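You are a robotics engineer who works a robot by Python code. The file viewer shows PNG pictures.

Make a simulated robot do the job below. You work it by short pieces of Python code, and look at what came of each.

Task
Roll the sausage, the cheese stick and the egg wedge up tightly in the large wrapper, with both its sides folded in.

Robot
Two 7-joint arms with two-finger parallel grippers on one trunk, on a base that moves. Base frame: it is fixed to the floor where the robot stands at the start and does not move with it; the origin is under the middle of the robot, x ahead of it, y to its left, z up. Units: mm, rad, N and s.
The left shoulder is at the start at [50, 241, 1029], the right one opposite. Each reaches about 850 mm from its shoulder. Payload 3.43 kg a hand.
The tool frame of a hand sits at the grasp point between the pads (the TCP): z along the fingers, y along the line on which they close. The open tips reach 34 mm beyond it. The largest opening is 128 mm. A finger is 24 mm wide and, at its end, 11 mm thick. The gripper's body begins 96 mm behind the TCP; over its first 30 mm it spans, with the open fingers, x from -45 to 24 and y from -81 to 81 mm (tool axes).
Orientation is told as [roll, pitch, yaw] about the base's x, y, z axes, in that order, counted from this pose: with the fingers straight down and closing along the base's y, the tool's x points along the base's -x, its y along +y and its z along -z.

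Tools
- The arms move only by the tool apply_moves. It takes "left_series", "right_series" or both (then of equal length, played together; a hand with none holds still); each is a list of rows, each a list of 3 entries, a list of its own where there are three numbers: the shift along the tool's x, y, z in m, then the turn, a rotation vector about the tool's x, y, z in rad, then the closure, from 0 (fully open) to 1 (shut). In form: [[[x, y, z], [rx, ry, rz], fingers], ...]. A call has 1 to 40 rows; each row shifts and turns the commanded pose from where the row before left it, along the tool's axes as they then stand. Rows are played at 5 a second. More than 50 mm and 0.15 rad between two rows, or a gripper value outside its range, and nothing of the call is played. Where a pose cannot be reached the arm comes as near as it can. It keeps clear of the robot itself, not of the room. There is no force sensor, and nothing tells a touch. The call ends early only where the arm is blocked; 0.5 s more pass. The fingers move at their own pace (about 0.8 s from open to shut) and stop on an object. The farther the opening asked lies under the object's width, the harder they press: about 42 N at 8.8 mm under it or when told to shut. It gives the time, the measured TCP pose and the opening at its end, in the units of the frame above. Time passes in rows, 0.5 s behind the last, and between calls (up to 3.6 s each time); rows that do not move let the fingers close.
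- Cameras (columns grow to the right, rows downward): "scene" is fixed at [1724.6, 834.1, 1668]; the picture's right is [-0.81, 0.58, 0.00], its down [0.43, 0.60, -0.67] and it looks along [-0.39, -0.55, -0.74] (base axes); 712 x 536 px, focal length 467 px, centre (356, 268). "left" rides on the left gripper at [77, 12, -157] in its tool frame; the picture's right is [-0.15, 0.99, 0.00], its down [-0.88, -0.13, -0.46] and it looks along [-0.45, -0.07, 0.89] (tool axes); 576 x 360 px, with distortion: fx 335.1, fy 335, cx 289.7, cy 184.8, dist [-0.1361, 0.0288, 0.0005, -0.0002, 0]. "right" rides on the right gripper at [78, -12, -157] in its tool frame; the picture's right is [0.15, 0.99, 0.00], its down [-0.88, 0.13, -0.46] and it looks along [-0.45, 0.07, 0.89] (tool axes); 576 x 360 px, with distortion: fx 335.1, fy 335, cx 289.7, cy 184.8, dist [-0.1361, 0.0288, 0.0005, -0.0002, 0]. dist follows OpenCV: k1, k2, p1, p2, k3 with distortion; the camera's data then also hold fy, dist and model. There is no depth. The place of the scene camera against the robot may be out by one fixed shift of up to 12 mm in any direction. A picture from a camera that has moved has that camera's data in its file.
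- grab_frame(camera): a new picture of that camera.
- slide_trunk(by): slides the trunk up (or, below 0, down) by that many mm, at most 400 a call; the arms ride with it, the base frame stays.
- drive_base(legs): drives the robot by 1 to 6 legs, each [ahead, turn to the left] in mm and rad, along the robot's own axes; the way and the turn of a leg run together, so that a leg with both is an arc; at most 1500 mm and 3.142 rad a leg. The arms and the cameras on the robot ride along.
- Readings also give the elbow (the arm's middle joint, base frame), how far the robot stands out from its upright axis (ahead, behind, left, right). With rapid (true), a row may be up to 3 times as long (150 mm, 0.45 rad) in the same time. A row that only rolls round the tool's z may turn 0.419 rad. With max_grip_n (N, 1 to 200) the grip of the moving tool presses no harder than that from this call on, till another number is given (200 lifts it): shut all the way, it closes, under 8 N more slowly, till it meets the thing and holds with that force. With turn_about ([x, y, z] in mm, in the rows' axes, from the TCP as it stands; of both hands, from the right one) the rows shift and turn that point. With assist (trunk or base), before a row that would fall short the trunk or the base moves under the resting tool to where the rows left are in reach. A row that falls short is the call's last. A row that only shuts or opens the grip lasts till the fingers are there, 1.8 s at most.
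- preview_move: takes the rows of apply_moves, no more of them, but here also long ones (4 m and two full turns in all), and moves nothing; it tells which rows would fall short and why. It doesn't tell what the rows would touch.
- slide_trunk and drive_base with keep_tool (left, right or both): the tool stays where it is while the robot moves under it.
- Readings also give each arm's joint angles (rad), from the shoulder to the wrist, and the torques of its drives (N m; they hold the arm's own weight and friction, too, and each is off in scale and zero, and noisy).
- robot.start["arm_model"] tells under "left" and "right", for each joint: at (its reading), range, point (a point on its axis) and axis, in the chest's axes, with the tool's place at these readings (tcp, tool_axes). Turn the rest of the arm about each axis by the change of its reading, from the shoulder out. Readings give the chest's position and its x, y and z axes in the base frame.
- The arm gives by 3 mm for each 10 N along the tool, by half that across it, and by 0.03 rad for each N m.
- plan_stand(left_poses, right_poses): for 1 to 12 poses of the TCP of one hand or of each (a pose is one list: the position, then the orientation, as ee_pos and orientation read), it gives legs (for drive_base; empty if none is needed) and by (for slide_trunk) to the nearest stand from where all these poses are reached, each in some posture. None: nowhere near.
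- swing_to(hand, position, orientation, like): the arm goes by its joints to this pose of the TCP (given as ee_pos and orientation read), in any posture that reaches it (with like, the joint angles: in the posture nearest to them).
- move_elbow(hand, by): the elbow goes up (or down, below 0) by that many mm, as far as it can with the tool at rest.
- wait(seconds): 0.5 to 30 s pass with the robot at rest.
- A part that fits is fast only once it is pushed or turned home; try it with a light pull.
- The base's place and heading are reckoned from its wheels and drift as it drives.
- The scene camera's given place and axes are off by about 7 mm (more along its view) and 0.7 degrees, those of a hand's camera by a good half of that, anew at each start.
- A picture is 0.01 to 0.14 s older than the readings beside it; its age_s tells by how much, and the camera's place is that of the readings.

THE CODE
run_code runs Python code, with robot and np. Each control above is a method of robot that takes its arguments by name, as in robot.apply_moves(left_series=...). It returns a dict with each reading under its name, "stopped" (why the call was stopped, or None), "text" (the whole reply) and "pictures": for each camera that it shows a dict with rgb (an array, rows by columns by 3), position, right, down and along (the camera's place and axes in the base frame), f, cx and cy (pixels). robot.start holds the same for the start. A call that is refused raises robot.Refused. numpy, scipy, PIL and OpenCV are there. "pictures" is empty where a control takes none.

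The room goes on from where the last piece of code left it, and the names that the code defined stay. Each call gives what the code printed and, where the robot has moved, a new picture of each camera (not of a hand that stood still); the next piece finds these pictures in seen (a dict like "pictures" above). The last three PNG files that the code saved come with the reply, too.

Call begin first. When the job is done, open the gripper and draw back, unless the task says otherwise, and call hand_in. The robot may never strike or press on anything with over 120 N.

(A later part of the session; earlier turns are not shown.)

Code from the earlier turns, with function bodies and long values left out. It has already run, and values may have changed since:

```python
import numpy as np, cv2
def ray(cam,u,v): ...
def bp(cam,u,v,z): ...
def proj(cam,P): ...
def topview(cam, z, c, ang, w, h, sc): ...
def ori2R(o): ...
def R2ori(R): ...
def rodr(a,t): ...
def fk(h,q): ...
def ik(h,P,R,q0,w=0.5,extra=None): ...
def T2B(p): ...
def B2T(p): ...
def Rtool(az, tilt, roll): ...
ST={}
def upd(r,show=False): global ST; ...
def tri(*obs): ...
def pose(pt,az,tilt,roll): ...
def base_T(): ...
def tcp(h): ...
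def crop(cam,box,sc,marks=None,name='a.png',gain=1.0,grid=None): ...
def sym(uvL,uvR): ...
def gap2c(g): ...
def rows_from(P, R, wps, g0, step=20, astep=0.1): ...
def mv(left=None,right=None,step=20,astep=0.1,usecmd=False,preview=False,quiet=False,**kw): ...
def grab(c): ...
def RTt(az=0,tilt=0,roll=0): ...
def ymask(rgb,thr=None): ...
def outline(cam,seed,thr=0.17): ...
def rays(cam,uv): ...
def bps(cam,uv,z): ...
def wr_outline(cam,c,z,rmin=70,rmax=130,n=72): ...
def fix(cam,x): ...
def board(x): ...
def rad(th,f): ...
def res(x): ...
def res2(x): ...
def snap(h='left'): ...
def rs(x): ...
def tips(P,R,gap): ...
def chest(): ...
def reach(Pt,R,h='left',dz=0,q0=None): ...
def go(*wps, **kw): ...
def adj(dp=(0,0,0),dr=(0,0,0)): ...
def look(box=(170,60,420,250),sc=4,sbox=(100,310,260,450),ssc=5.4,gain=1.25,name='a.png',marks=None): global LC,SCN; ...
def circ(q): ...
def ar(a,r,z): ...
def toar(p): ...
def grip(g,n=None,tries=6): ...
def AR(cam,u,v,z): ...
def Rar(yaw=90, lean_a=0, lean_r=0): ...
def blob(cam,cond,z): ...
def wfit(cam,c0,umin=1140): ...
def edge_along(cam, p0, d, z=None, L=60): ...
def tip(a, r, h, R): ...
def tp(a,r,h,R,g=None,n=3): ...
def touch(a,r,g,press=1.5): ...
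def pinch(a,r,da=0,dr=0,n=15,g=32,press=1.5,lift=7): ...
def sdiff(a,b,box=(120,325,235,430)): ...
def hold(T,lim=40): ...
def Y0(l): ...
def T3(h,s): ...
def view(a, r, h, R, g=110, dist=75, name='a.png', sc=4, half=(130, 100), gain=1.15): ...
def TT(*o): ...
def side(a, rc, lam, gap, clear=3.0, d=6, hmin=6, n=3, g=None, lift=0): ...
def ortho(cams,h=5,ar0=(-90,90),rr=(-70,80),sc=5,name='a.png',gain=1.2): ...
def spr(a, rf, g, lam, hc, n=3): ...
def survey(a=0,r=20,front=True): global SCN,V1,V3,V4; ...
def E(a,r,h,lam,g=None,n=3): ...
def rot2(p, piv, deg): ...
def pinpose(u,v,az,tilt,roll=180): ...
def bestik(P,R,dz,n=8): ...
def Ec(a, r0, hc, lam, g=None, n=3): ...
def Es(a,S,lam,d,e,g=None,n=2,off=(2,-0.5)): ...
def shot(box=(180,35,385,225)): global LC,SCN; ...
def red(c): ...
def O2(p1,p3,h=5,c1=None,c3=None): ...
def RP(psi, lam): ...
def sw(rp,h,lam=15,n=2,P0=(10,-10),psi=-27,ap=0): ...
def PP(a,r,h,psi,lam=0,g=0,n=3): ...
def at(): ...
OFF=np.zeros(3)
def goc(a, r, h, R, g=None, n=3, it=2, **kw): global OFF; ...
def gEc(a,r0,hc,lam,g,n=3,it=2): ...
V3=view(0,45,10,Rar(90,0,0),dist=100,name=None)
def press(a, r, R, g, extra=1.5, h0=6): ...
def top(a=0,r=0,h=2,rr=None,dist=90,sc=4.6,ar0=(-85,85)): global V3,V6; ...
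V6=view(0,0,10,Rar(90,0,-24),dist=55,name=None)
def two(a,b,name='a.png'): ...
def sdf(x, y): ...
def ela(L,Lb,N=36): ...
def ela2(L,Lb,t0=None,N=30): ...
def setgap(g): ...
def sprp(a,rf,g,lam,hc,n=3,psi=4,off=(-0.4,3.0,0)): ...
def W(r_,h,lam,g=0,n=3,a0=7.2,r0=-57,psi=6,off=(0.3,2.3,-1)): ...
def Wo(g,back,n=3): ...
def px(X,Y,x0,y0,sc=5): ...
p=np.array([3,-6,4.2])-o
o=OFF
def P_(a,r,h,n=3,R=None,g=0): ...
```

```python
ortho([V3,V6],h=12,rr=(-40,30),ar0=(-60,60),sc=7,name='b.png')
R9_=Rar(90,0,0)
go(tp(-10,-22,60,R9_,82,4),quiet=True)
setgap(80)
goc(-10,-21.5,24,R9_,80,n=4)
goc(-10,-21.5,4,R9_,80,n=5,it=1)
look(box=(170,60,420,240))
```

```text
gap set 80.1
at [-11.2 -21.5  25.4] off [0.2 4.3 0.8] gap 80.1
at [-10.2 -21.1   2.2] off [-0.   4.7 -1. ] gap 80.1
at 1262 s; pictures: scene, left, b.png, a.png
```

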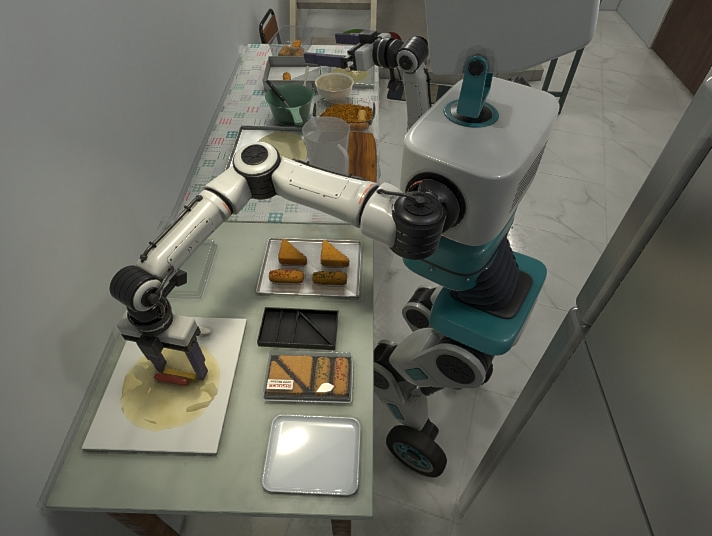

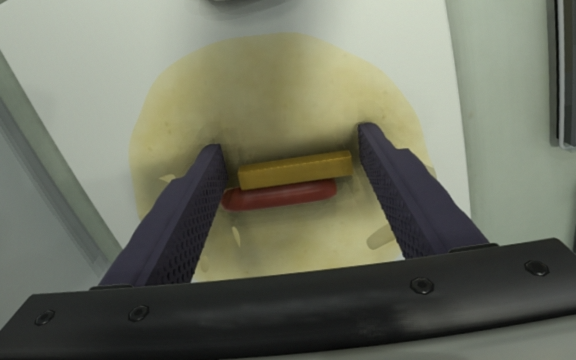

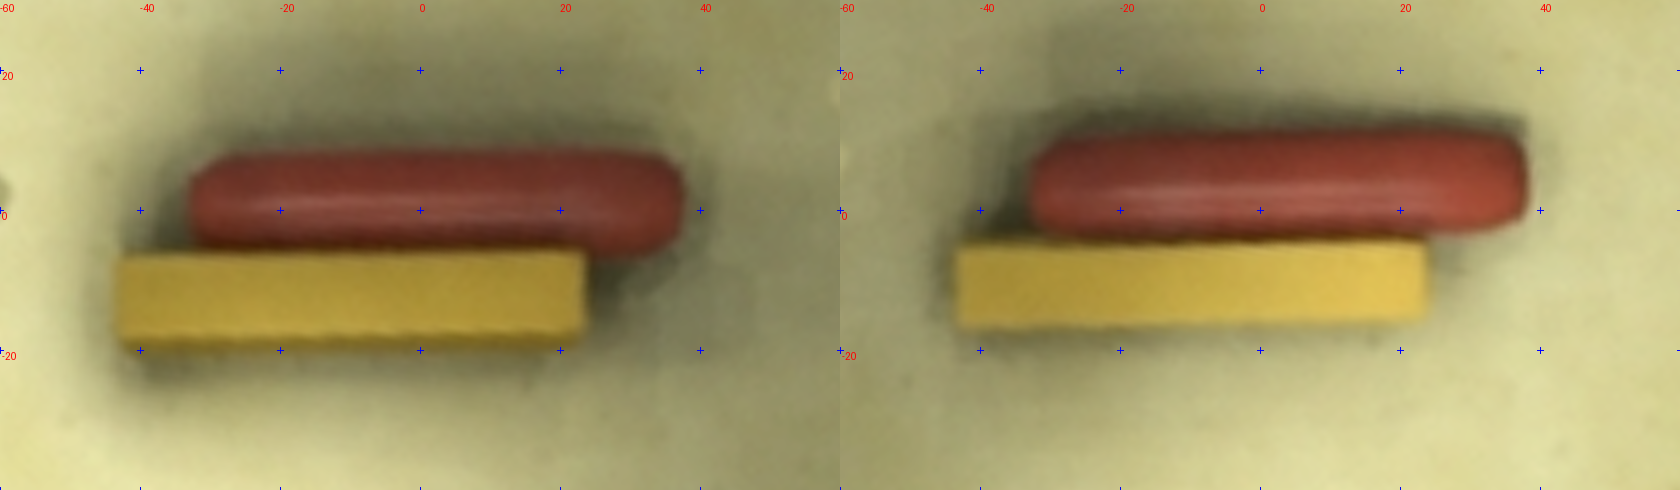

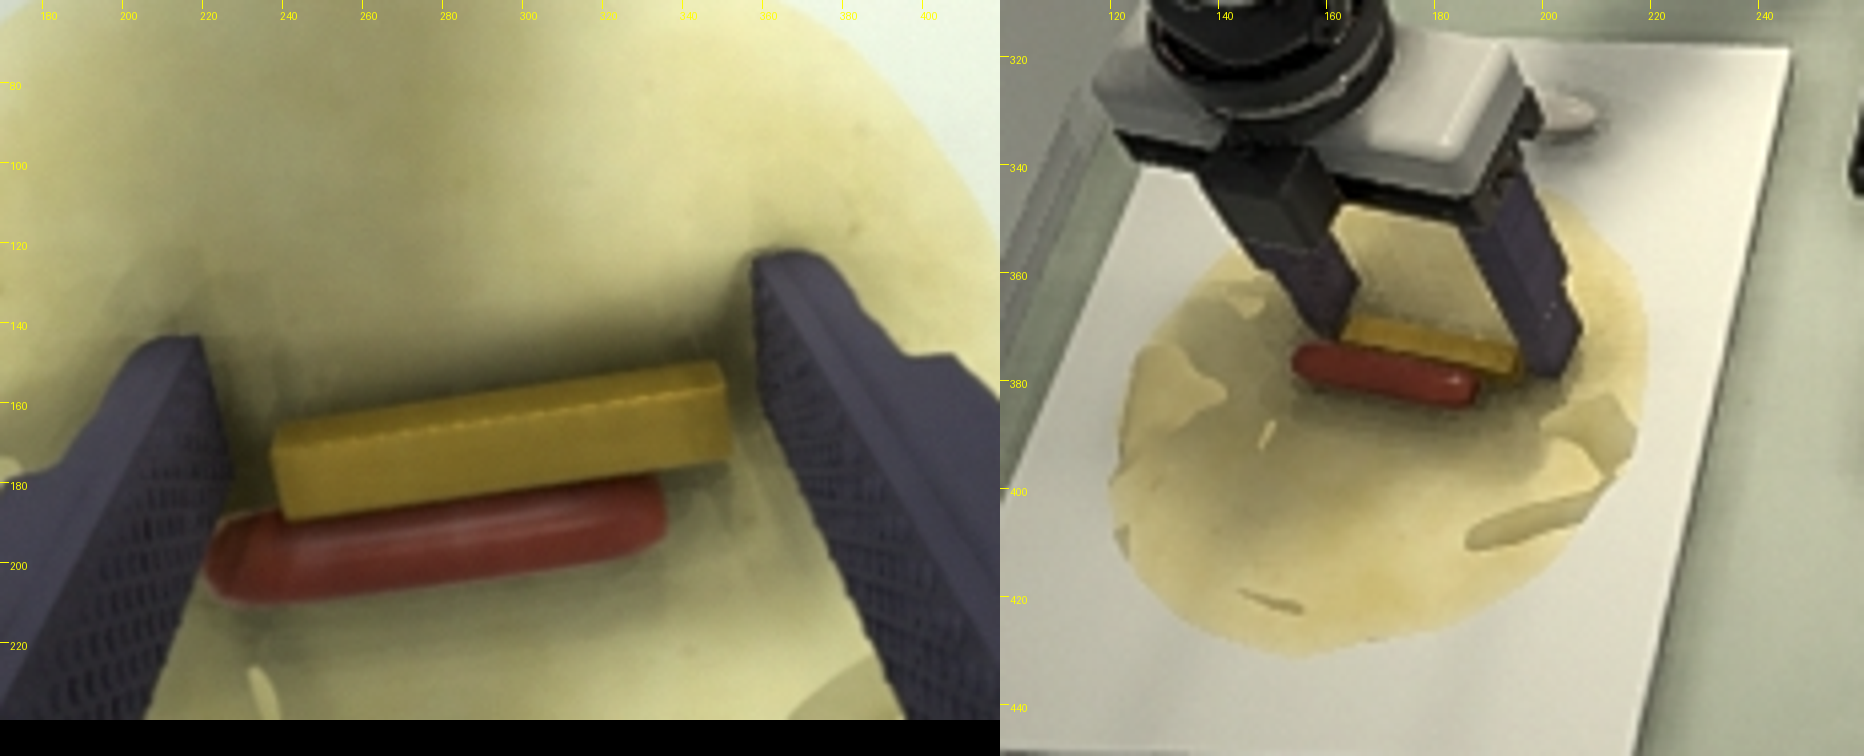

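```python
grip(0,5,tries=12);p0=at();print(p0)
c=p0-OFF
go(tp(c[0],c[1]-0.5,c[2]+4.5,R9_,0,3),tp(c[0]+12.5,c[1]-0.5,c[2]+4.5,R9_,0,4),quiet=True);print(at(),ST['left_finger_gap'])
OFF=at()-np.array([c[0]+12.5,c[1]-0.5,c[2]+4.5])
goc(p0[0]+12.3,p0[1],p0[2]+2.0,R9_,0,n=3,it=1)
look(box=(170,60,420,240))
```

```text
gap 67.7
[-10.3 -20.    2.5]
[  3.  -20.    8.4] 67.7
at [  1.1 -21.9   3.5] off [-0.1  3.3 -0.6] gap 67.7
at 1267 s; pictures: scene, left, a.png
```

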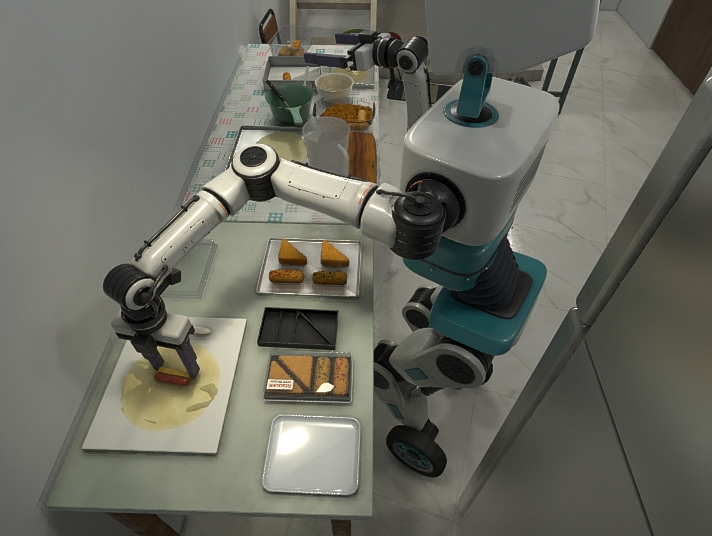

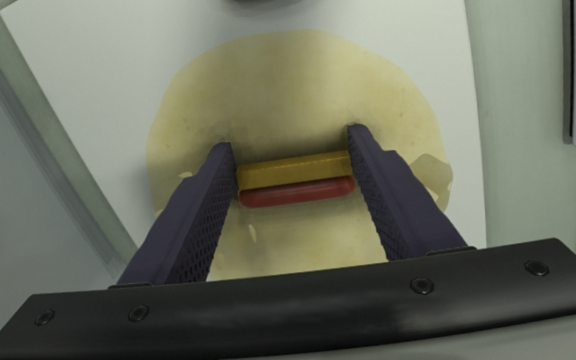

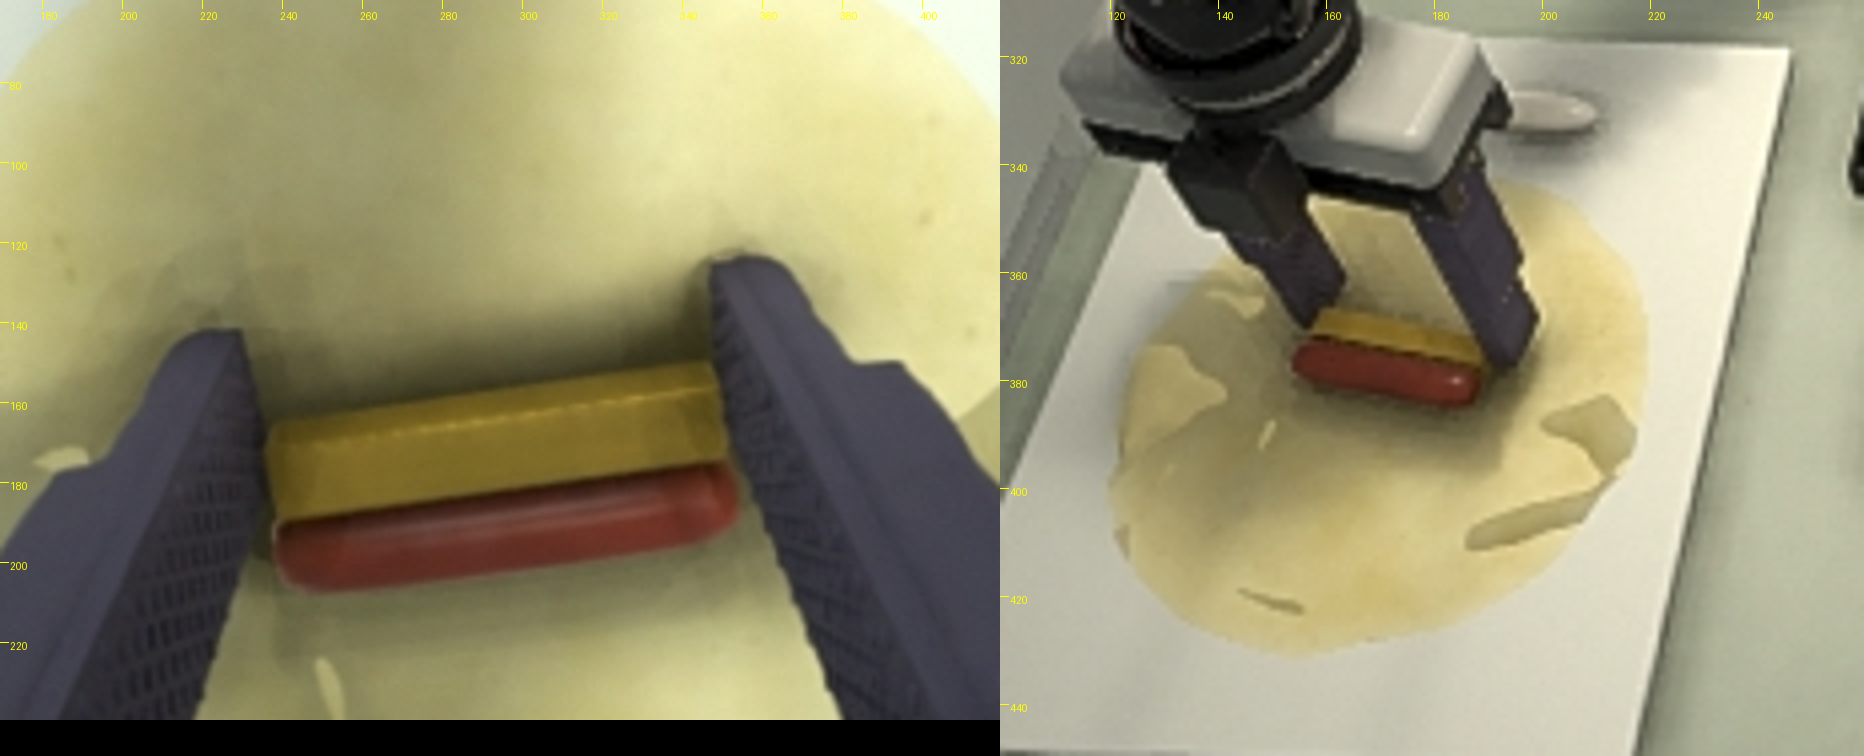

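```python
c=at()-OFF
go(tp(c[0]+0.8,c[1]+1.0,c[2]+0.6,R9_,0,3),quiet=True);print(at())
setgap(80)
go(tp(2,-25,50,R9_,80,4),quiet=True)
top(2,-50,h=10,rr=(-140,40),sc=5,ar0=(-70,70),dist=80)
```

```text
[  1.3 -20.6   3.6]
gap set 79.6
at 1272 s; pictures: scene, left, a.png
```

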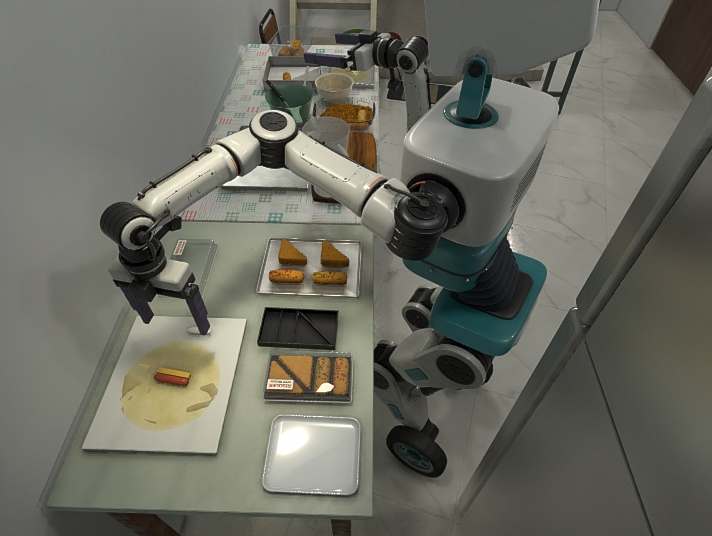

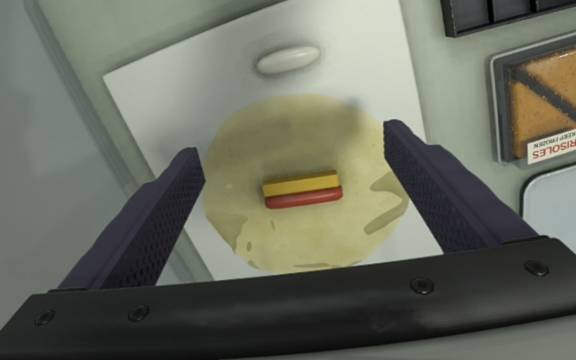

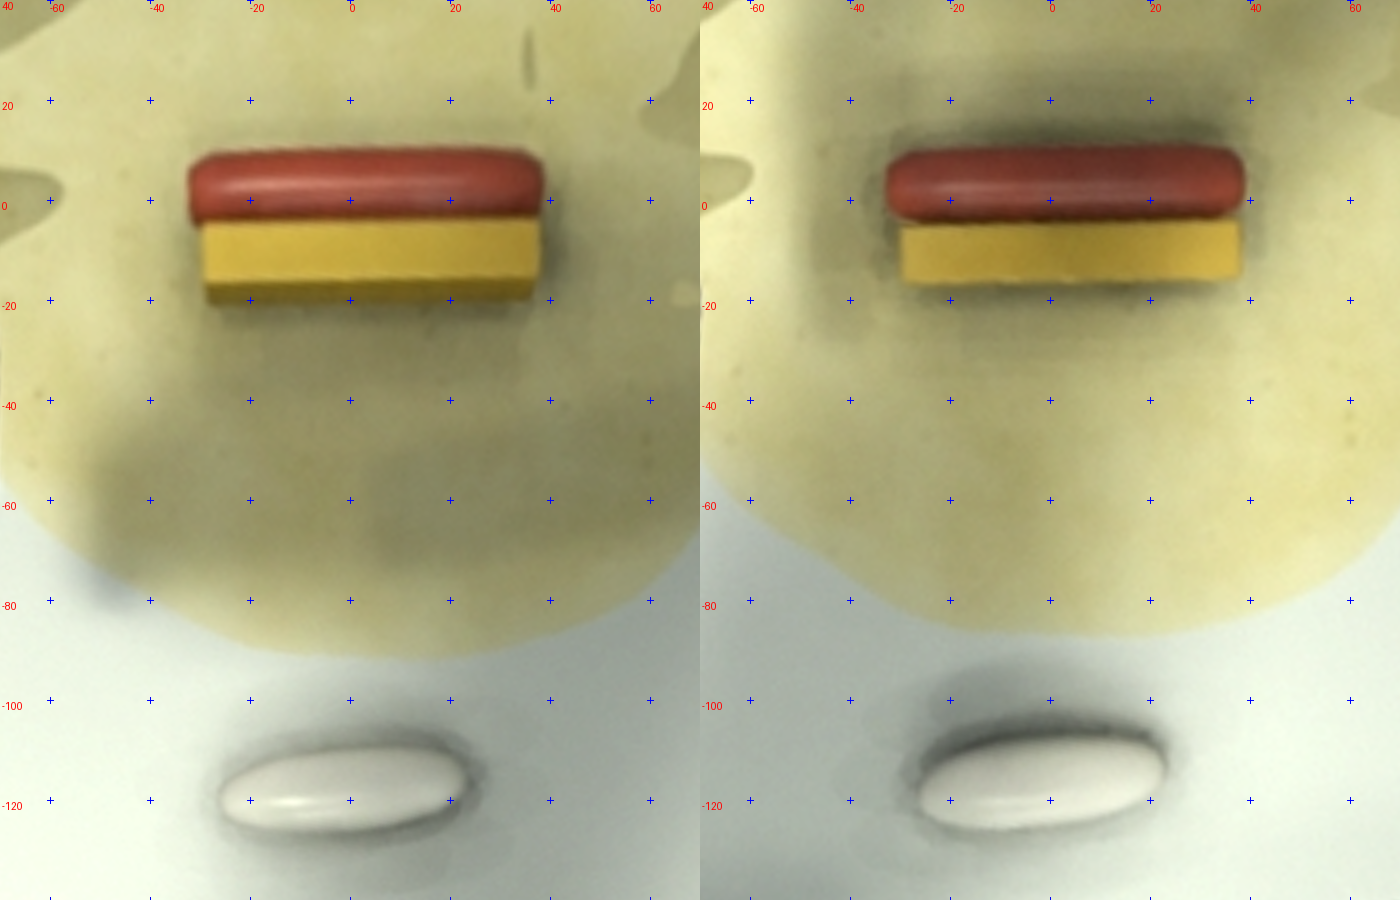

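```python
go(tp(-2,-110,90,Rar(90,0,0),60,3),quiet=True)
go(tp(-2,-117,90,RP(6,0),40,3),quiet=True,astep=0.14)
setgap(30)
goc(-1.5,-118,26,RP(6,0),30,n=4)
goc(-1.5,-118,6.5,RP(6,0),30,n=4)
look(box=(190,60,400,230))
```

```text
gap set 30.1
at [  -0.1 -117.3   26.4] off [1. 5. 1.] gap 30.1
at [  -3.  -118.9    8.2] off [-1.5  3.7  1.8] gap 30.1
at 1281 s; pictures: scene, left, a.png
```

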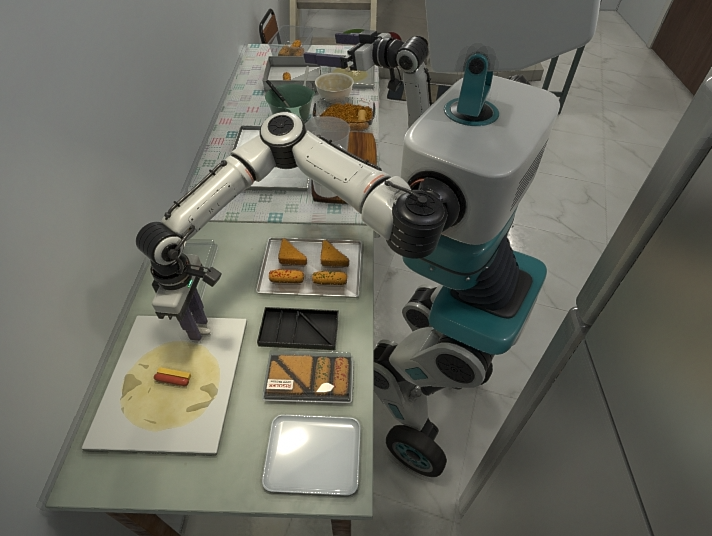

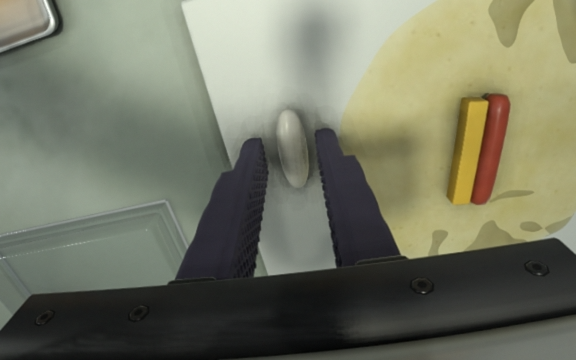

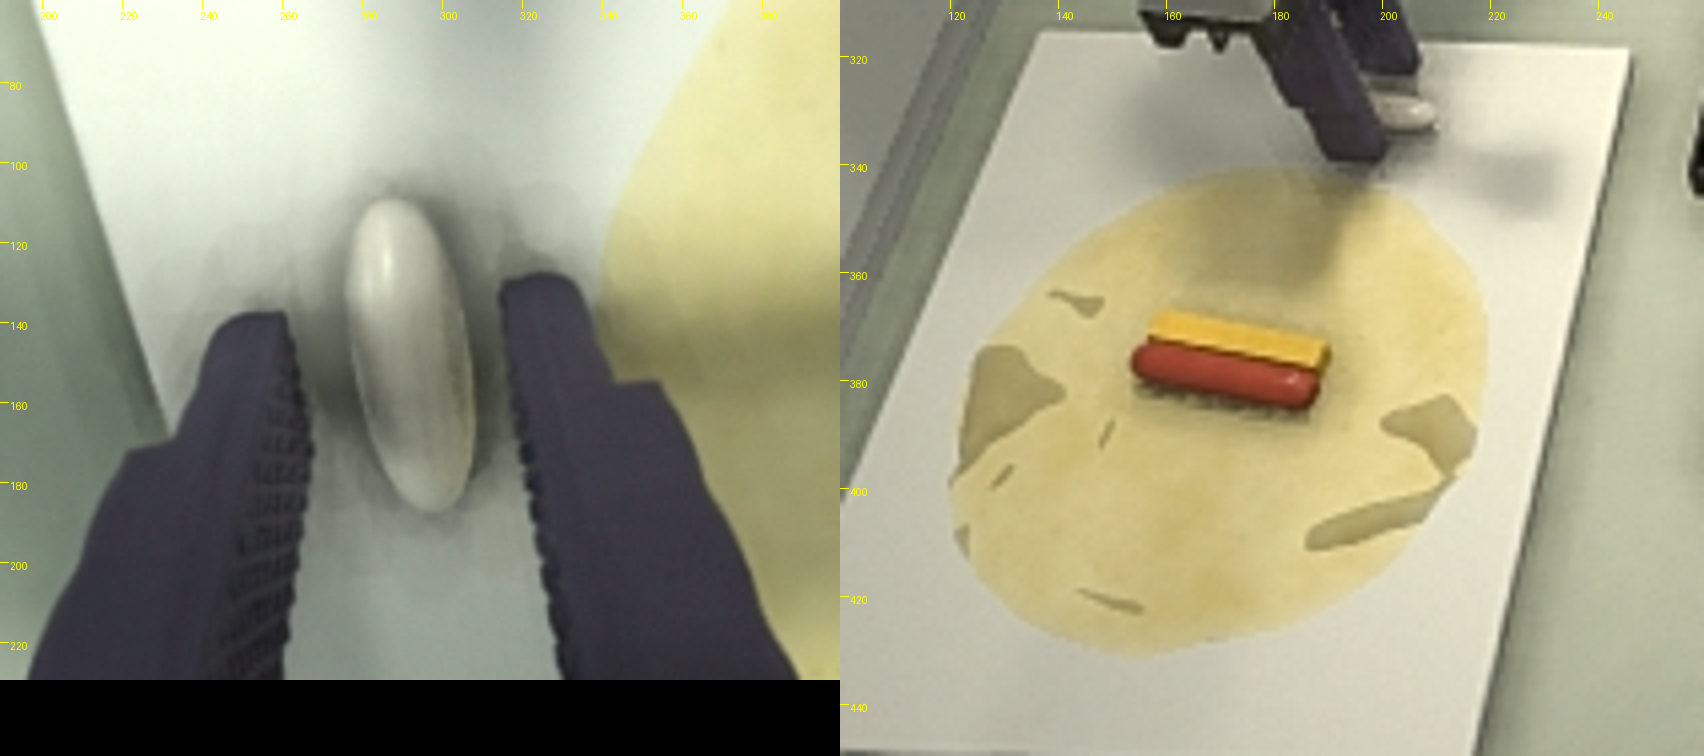

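```python
goc(-1.8,-118,6,RP(6,0),30,n=3,it=1)
grip(0,4,tries=12);pe=at();print(pe)
c=pe-OFF
go(tp(c[0],c[1],c[2]+10,RP(6,0),0,3),tp(0,-90,40,RP(4,0),0,3),tp(2,-12,40,RP(0,0),0,4),quiet=True)
goc(3,-7.3,pe[2]+18,RP(0,0),0,n=3)
look(box=(190,60,400,230))
```

```text
at [  -0.4 -117.4    3.6] off [-0.1  4.3 -0.6] gap 30.1
gap 15.2
[  -0.5 -117.2    3.7]
at [ 2.8 -6.9 21.2] off [-0.3  4.7 -1.1] gap 15.2
at 1287 s; pictures: scene, left, a.png
```

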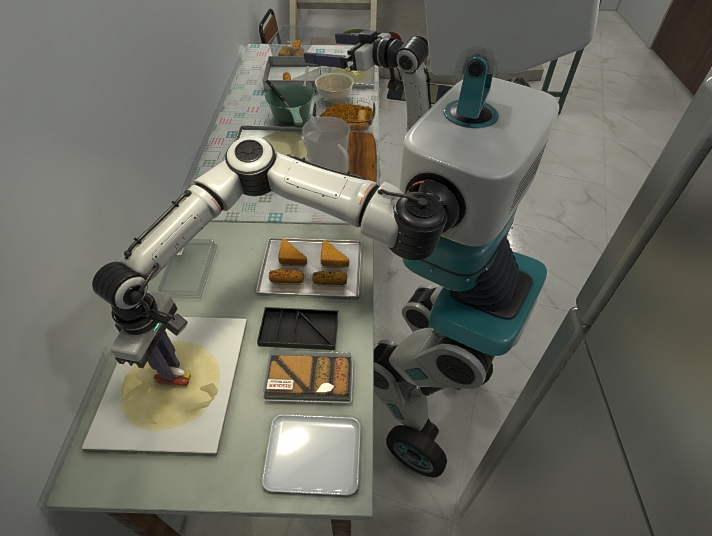

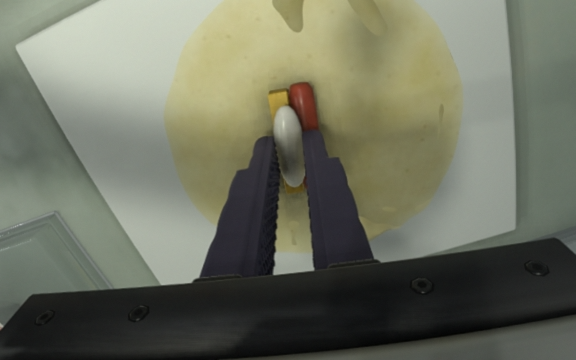

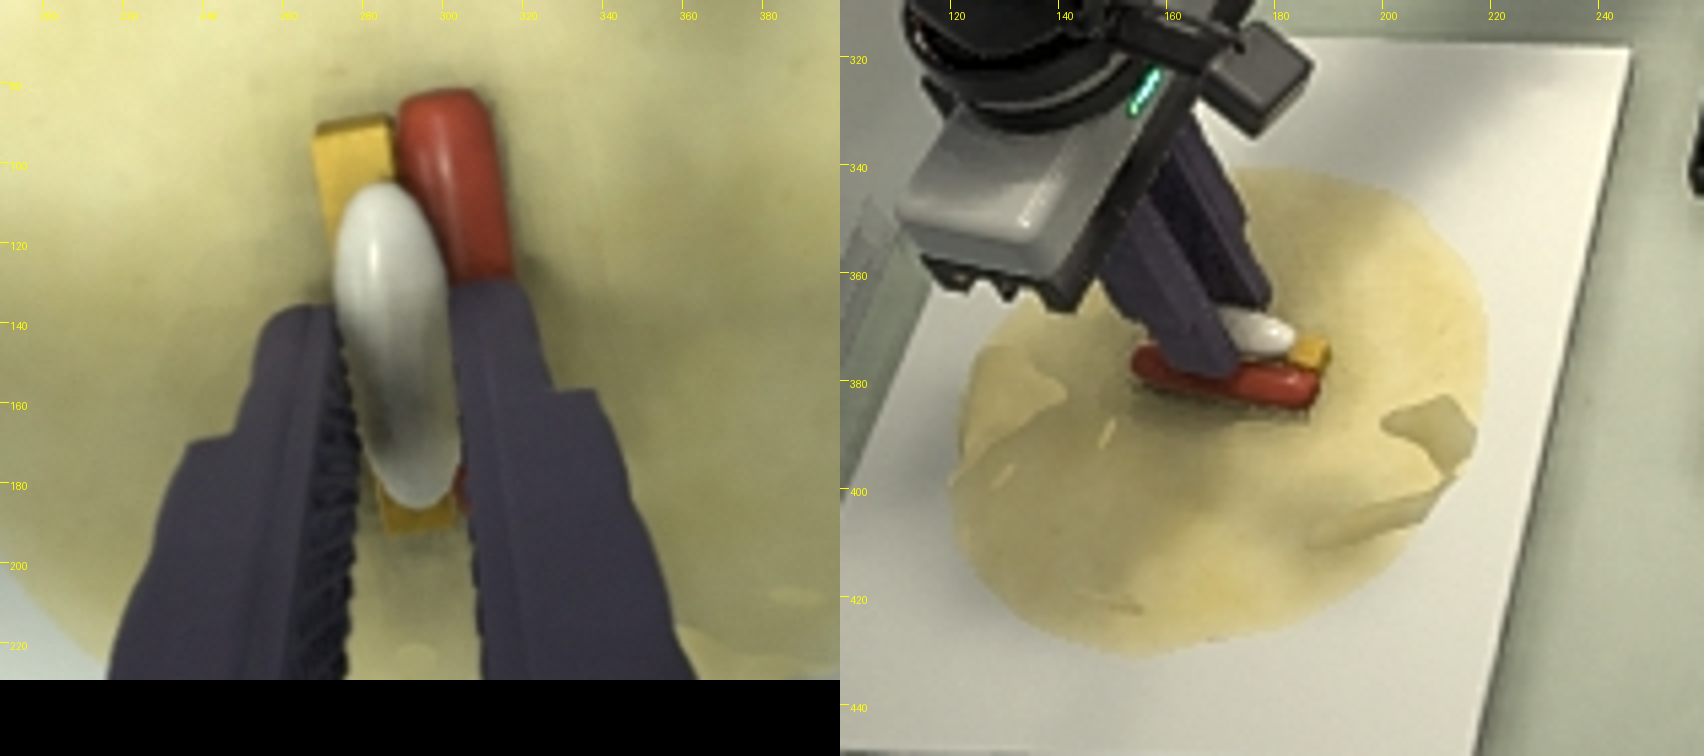

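```python
c=at()-OFF
for i in range(5):
    z=at()[2]
    if z<18.6: break
    c[2]-=min(1.3,z-18.0)
    go(tp(c[0],c[1]+0.3,c[2],RP(0,0),0,2),quiet=True);print(at())
grip(21,6,tries=4)
setgap(27)
go(tp(c[0],c[1],50,RP(0,0),27,4),quiet=True)
go(tp(0,0,90,RP(0,0),90,3),quiet=True)
look(box=(170,20,420,200),name='b.png')
go(tp(0,0,90,Rar(90,0,0),110,4),quiet=True,astep=0.14)
top(5,5,h=1,rr=(-110,120),sc=4.0,ar0=(-115,115),dist=130)
```

```text
[ 2.7 -8.9 20.7]
[ 3.1 -7.1 19.6]
[ 2.9 -7.3 18.7]
[ 4.4 -7.2 18.4]
gap 21.5
gap set 27.1
at 1299 s; pictures: scene, left, b.png, a.png
```

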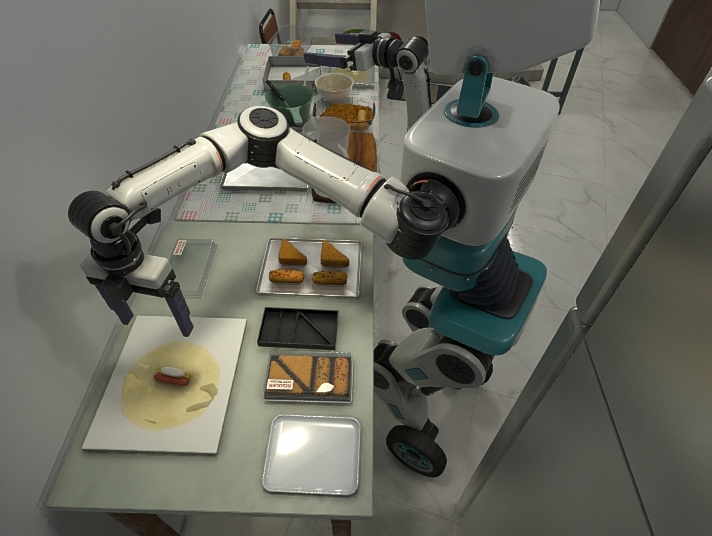

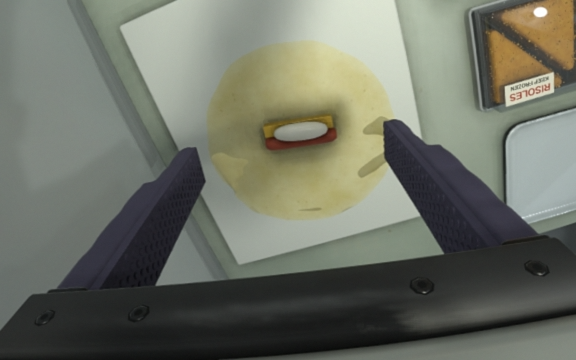

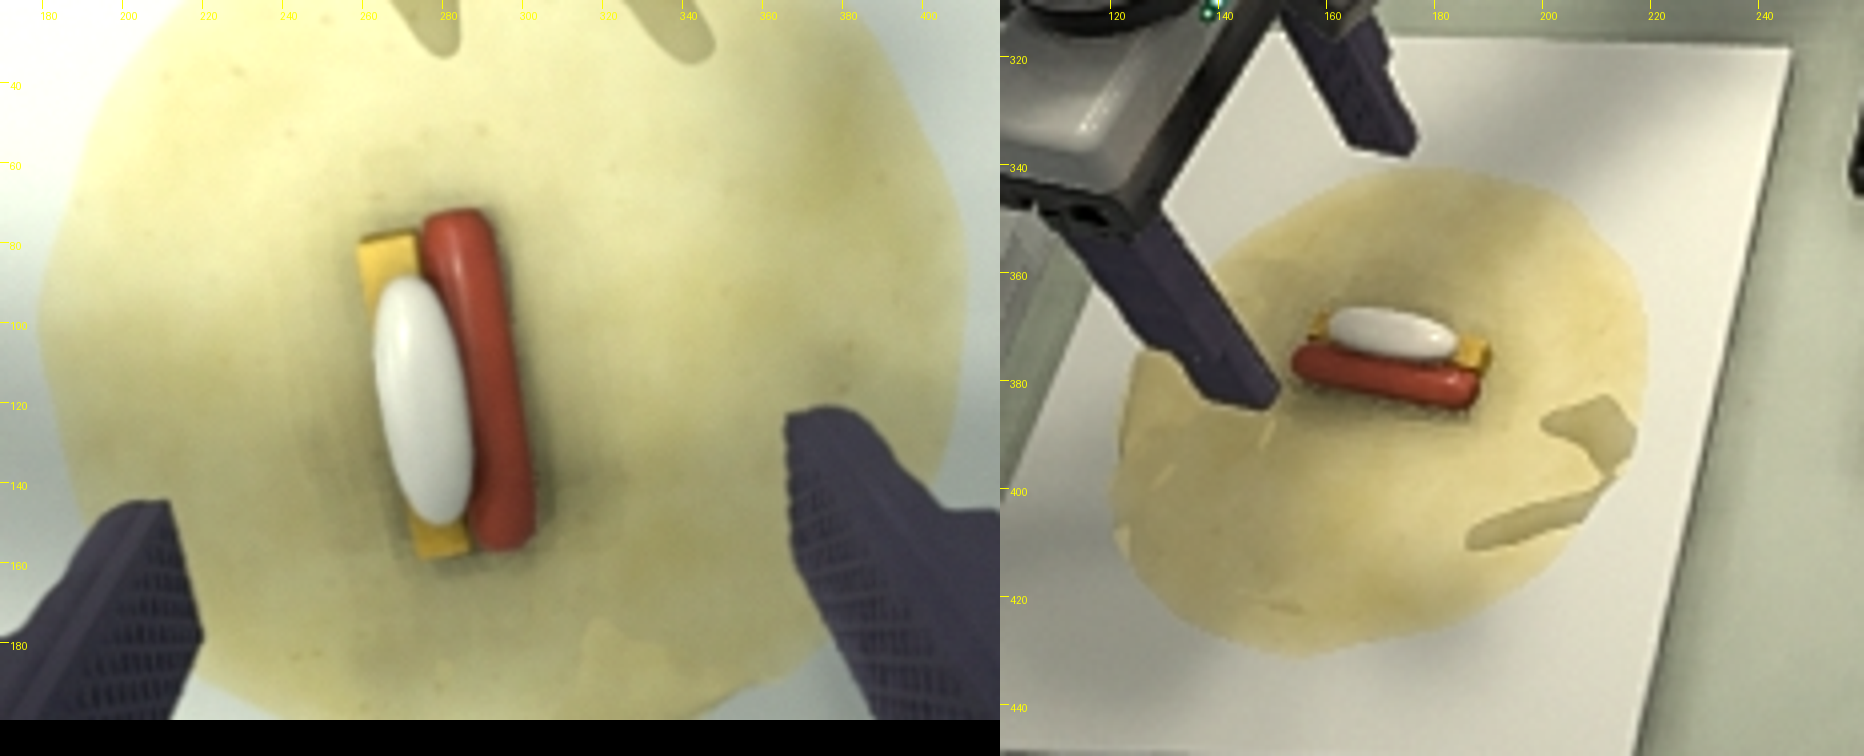

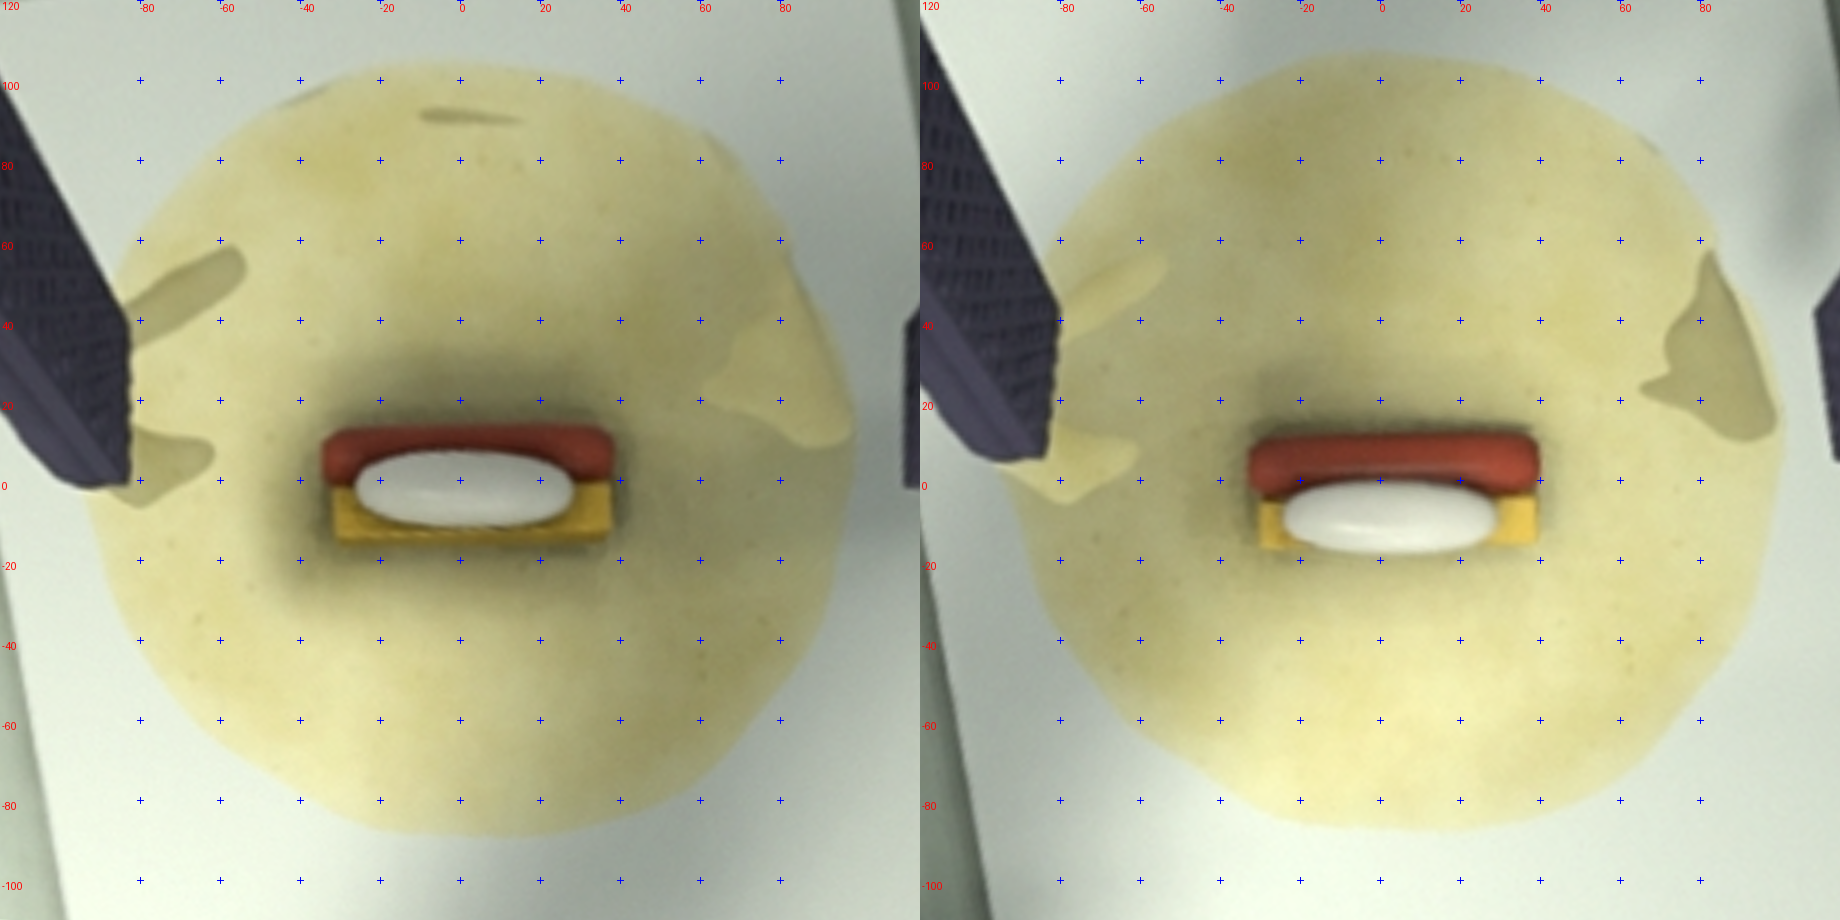

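```python
go(tp(-60,5,90,Rar(90,0,0),60,3),quiet=True)
go(tp(-99,5,90,Y0(0),30,3),quiet=True,astep=0.14)
setgap(23)
goc(-99,6,22,Y0(0),23,n=4,it=1)
look(box=(190,60,400,230),name='b.png')
cP=press(-99,6,Y0(0),23,extra=1.3)
look(box=(190,60,400,230))
```

```text
gap set 23.4
at [-99.3   6.8  23.9] off [-0.6  5.5  0.8] gap 23.4
at [-99.4   6.6   5.4] off [ 0.4  4.2 -0.7] gap 23.4
pressed [-99.    7.1   0.1] cmd -0.6 free offset -0.7
at 1311 s; pictures: scene, left, b.png, a.png
```

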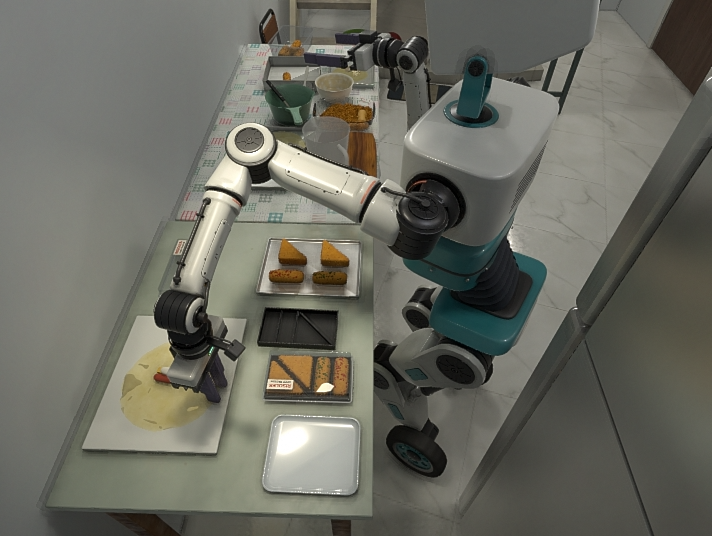

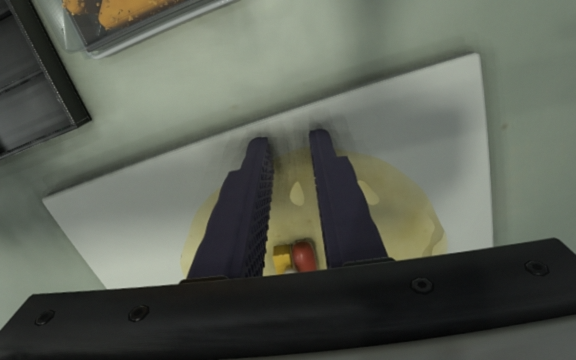

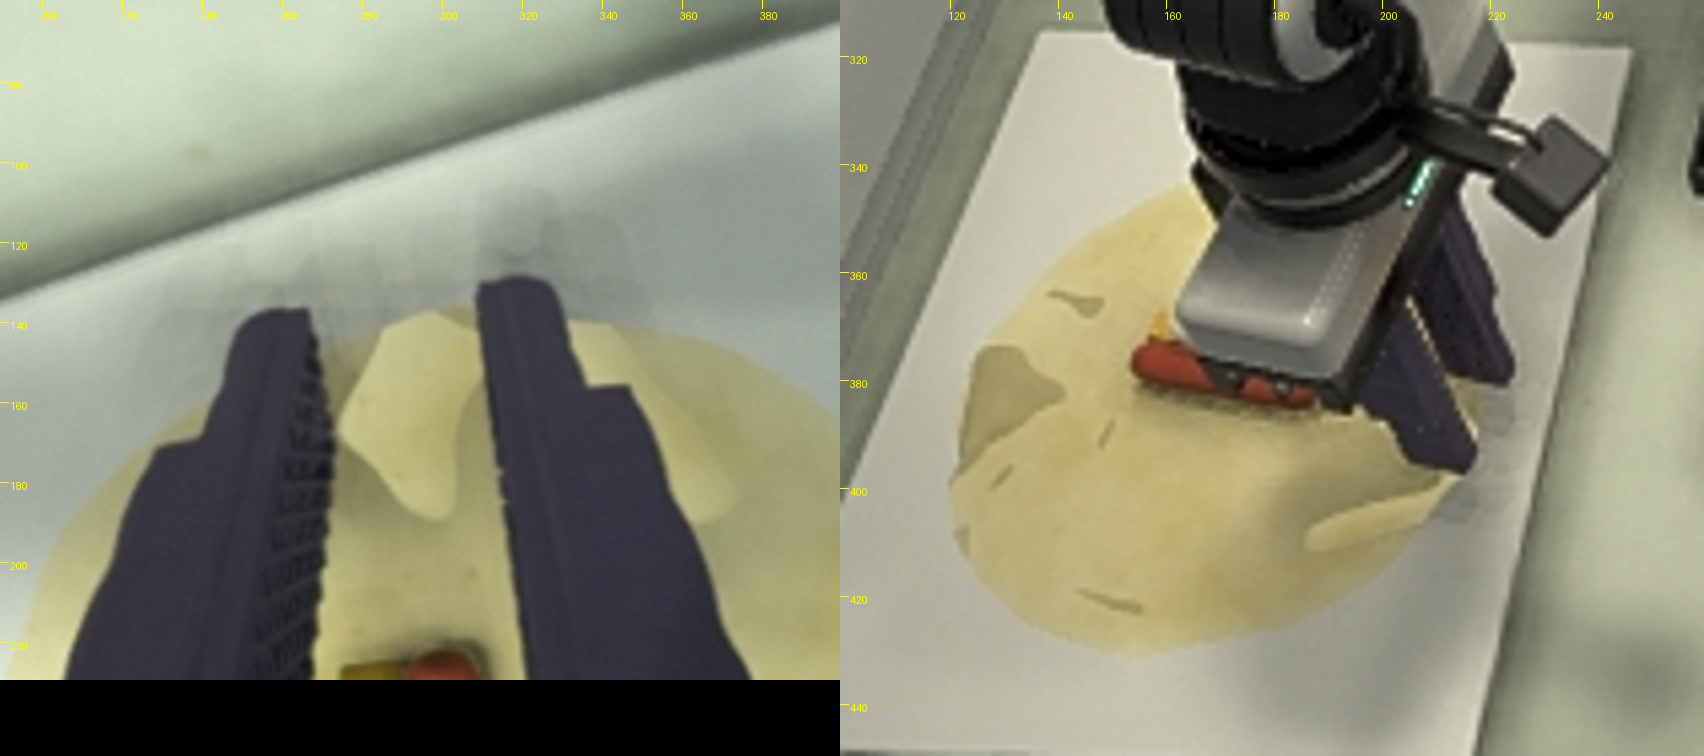

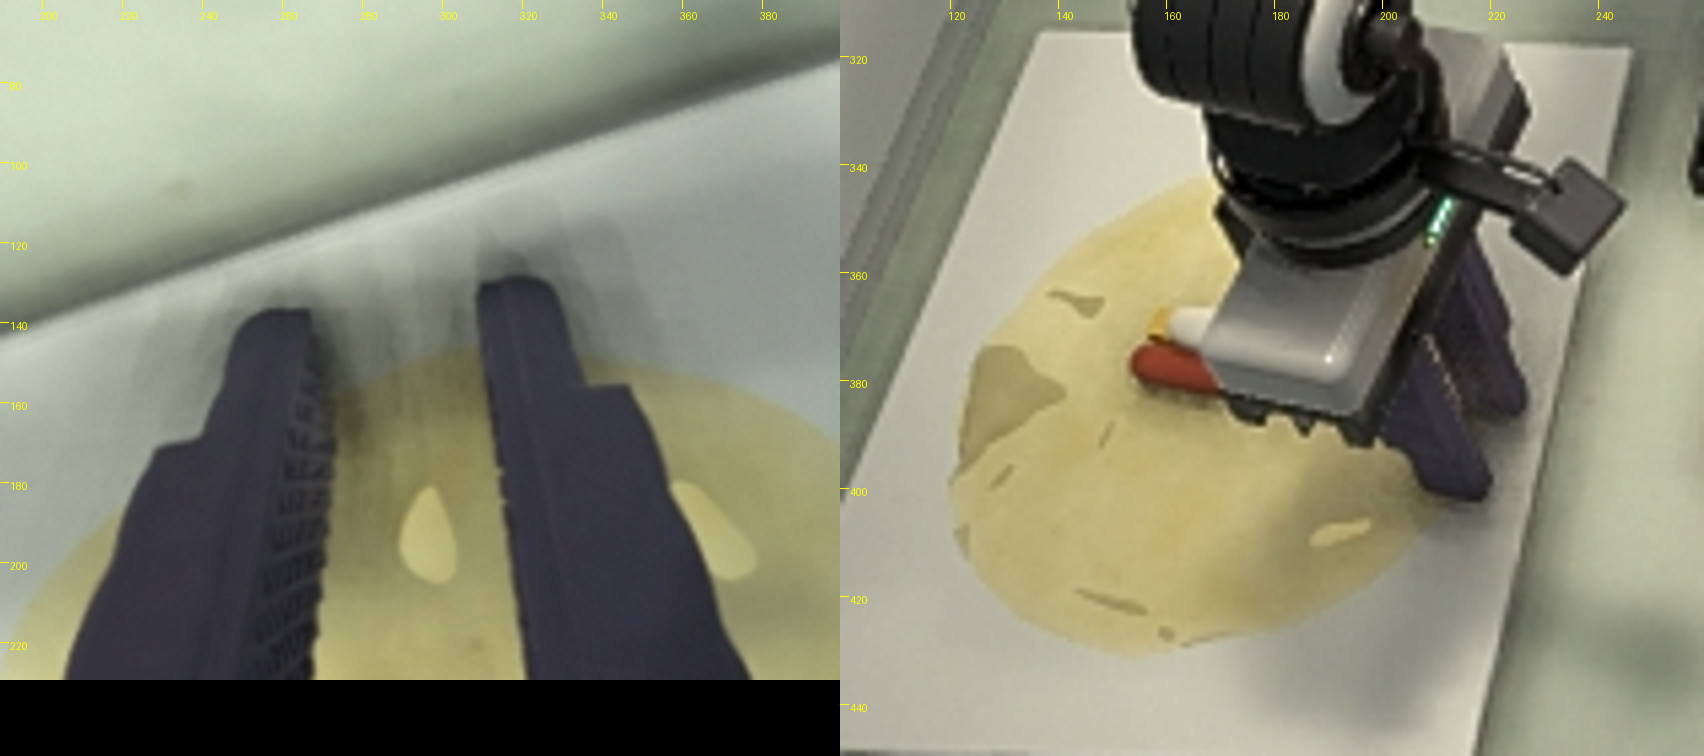

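```python
go(tp(*cP,Y0(0),12,3),tp(*cP,Y0(0),0,3),tp(*cP,Y0(0),0,3),quiet=True,max_grip_n=15);print(at(),ST['left_finger_gap'])
look(box=(190,60,400,230),name='b.png')
go(tp(cP[0]+1.5,cP[1],cP[2]+8,Y0(0),0,3),quiet=True);print(at(),ST['left_finger_gap'])
look(box=(190,60,400,230))
```

```text
[-99.    7.2   0.1] 2.4
[-96.    5.8   8.1] 2.4
at 1314 s; pictures: scene, left, b.png, a.png
```

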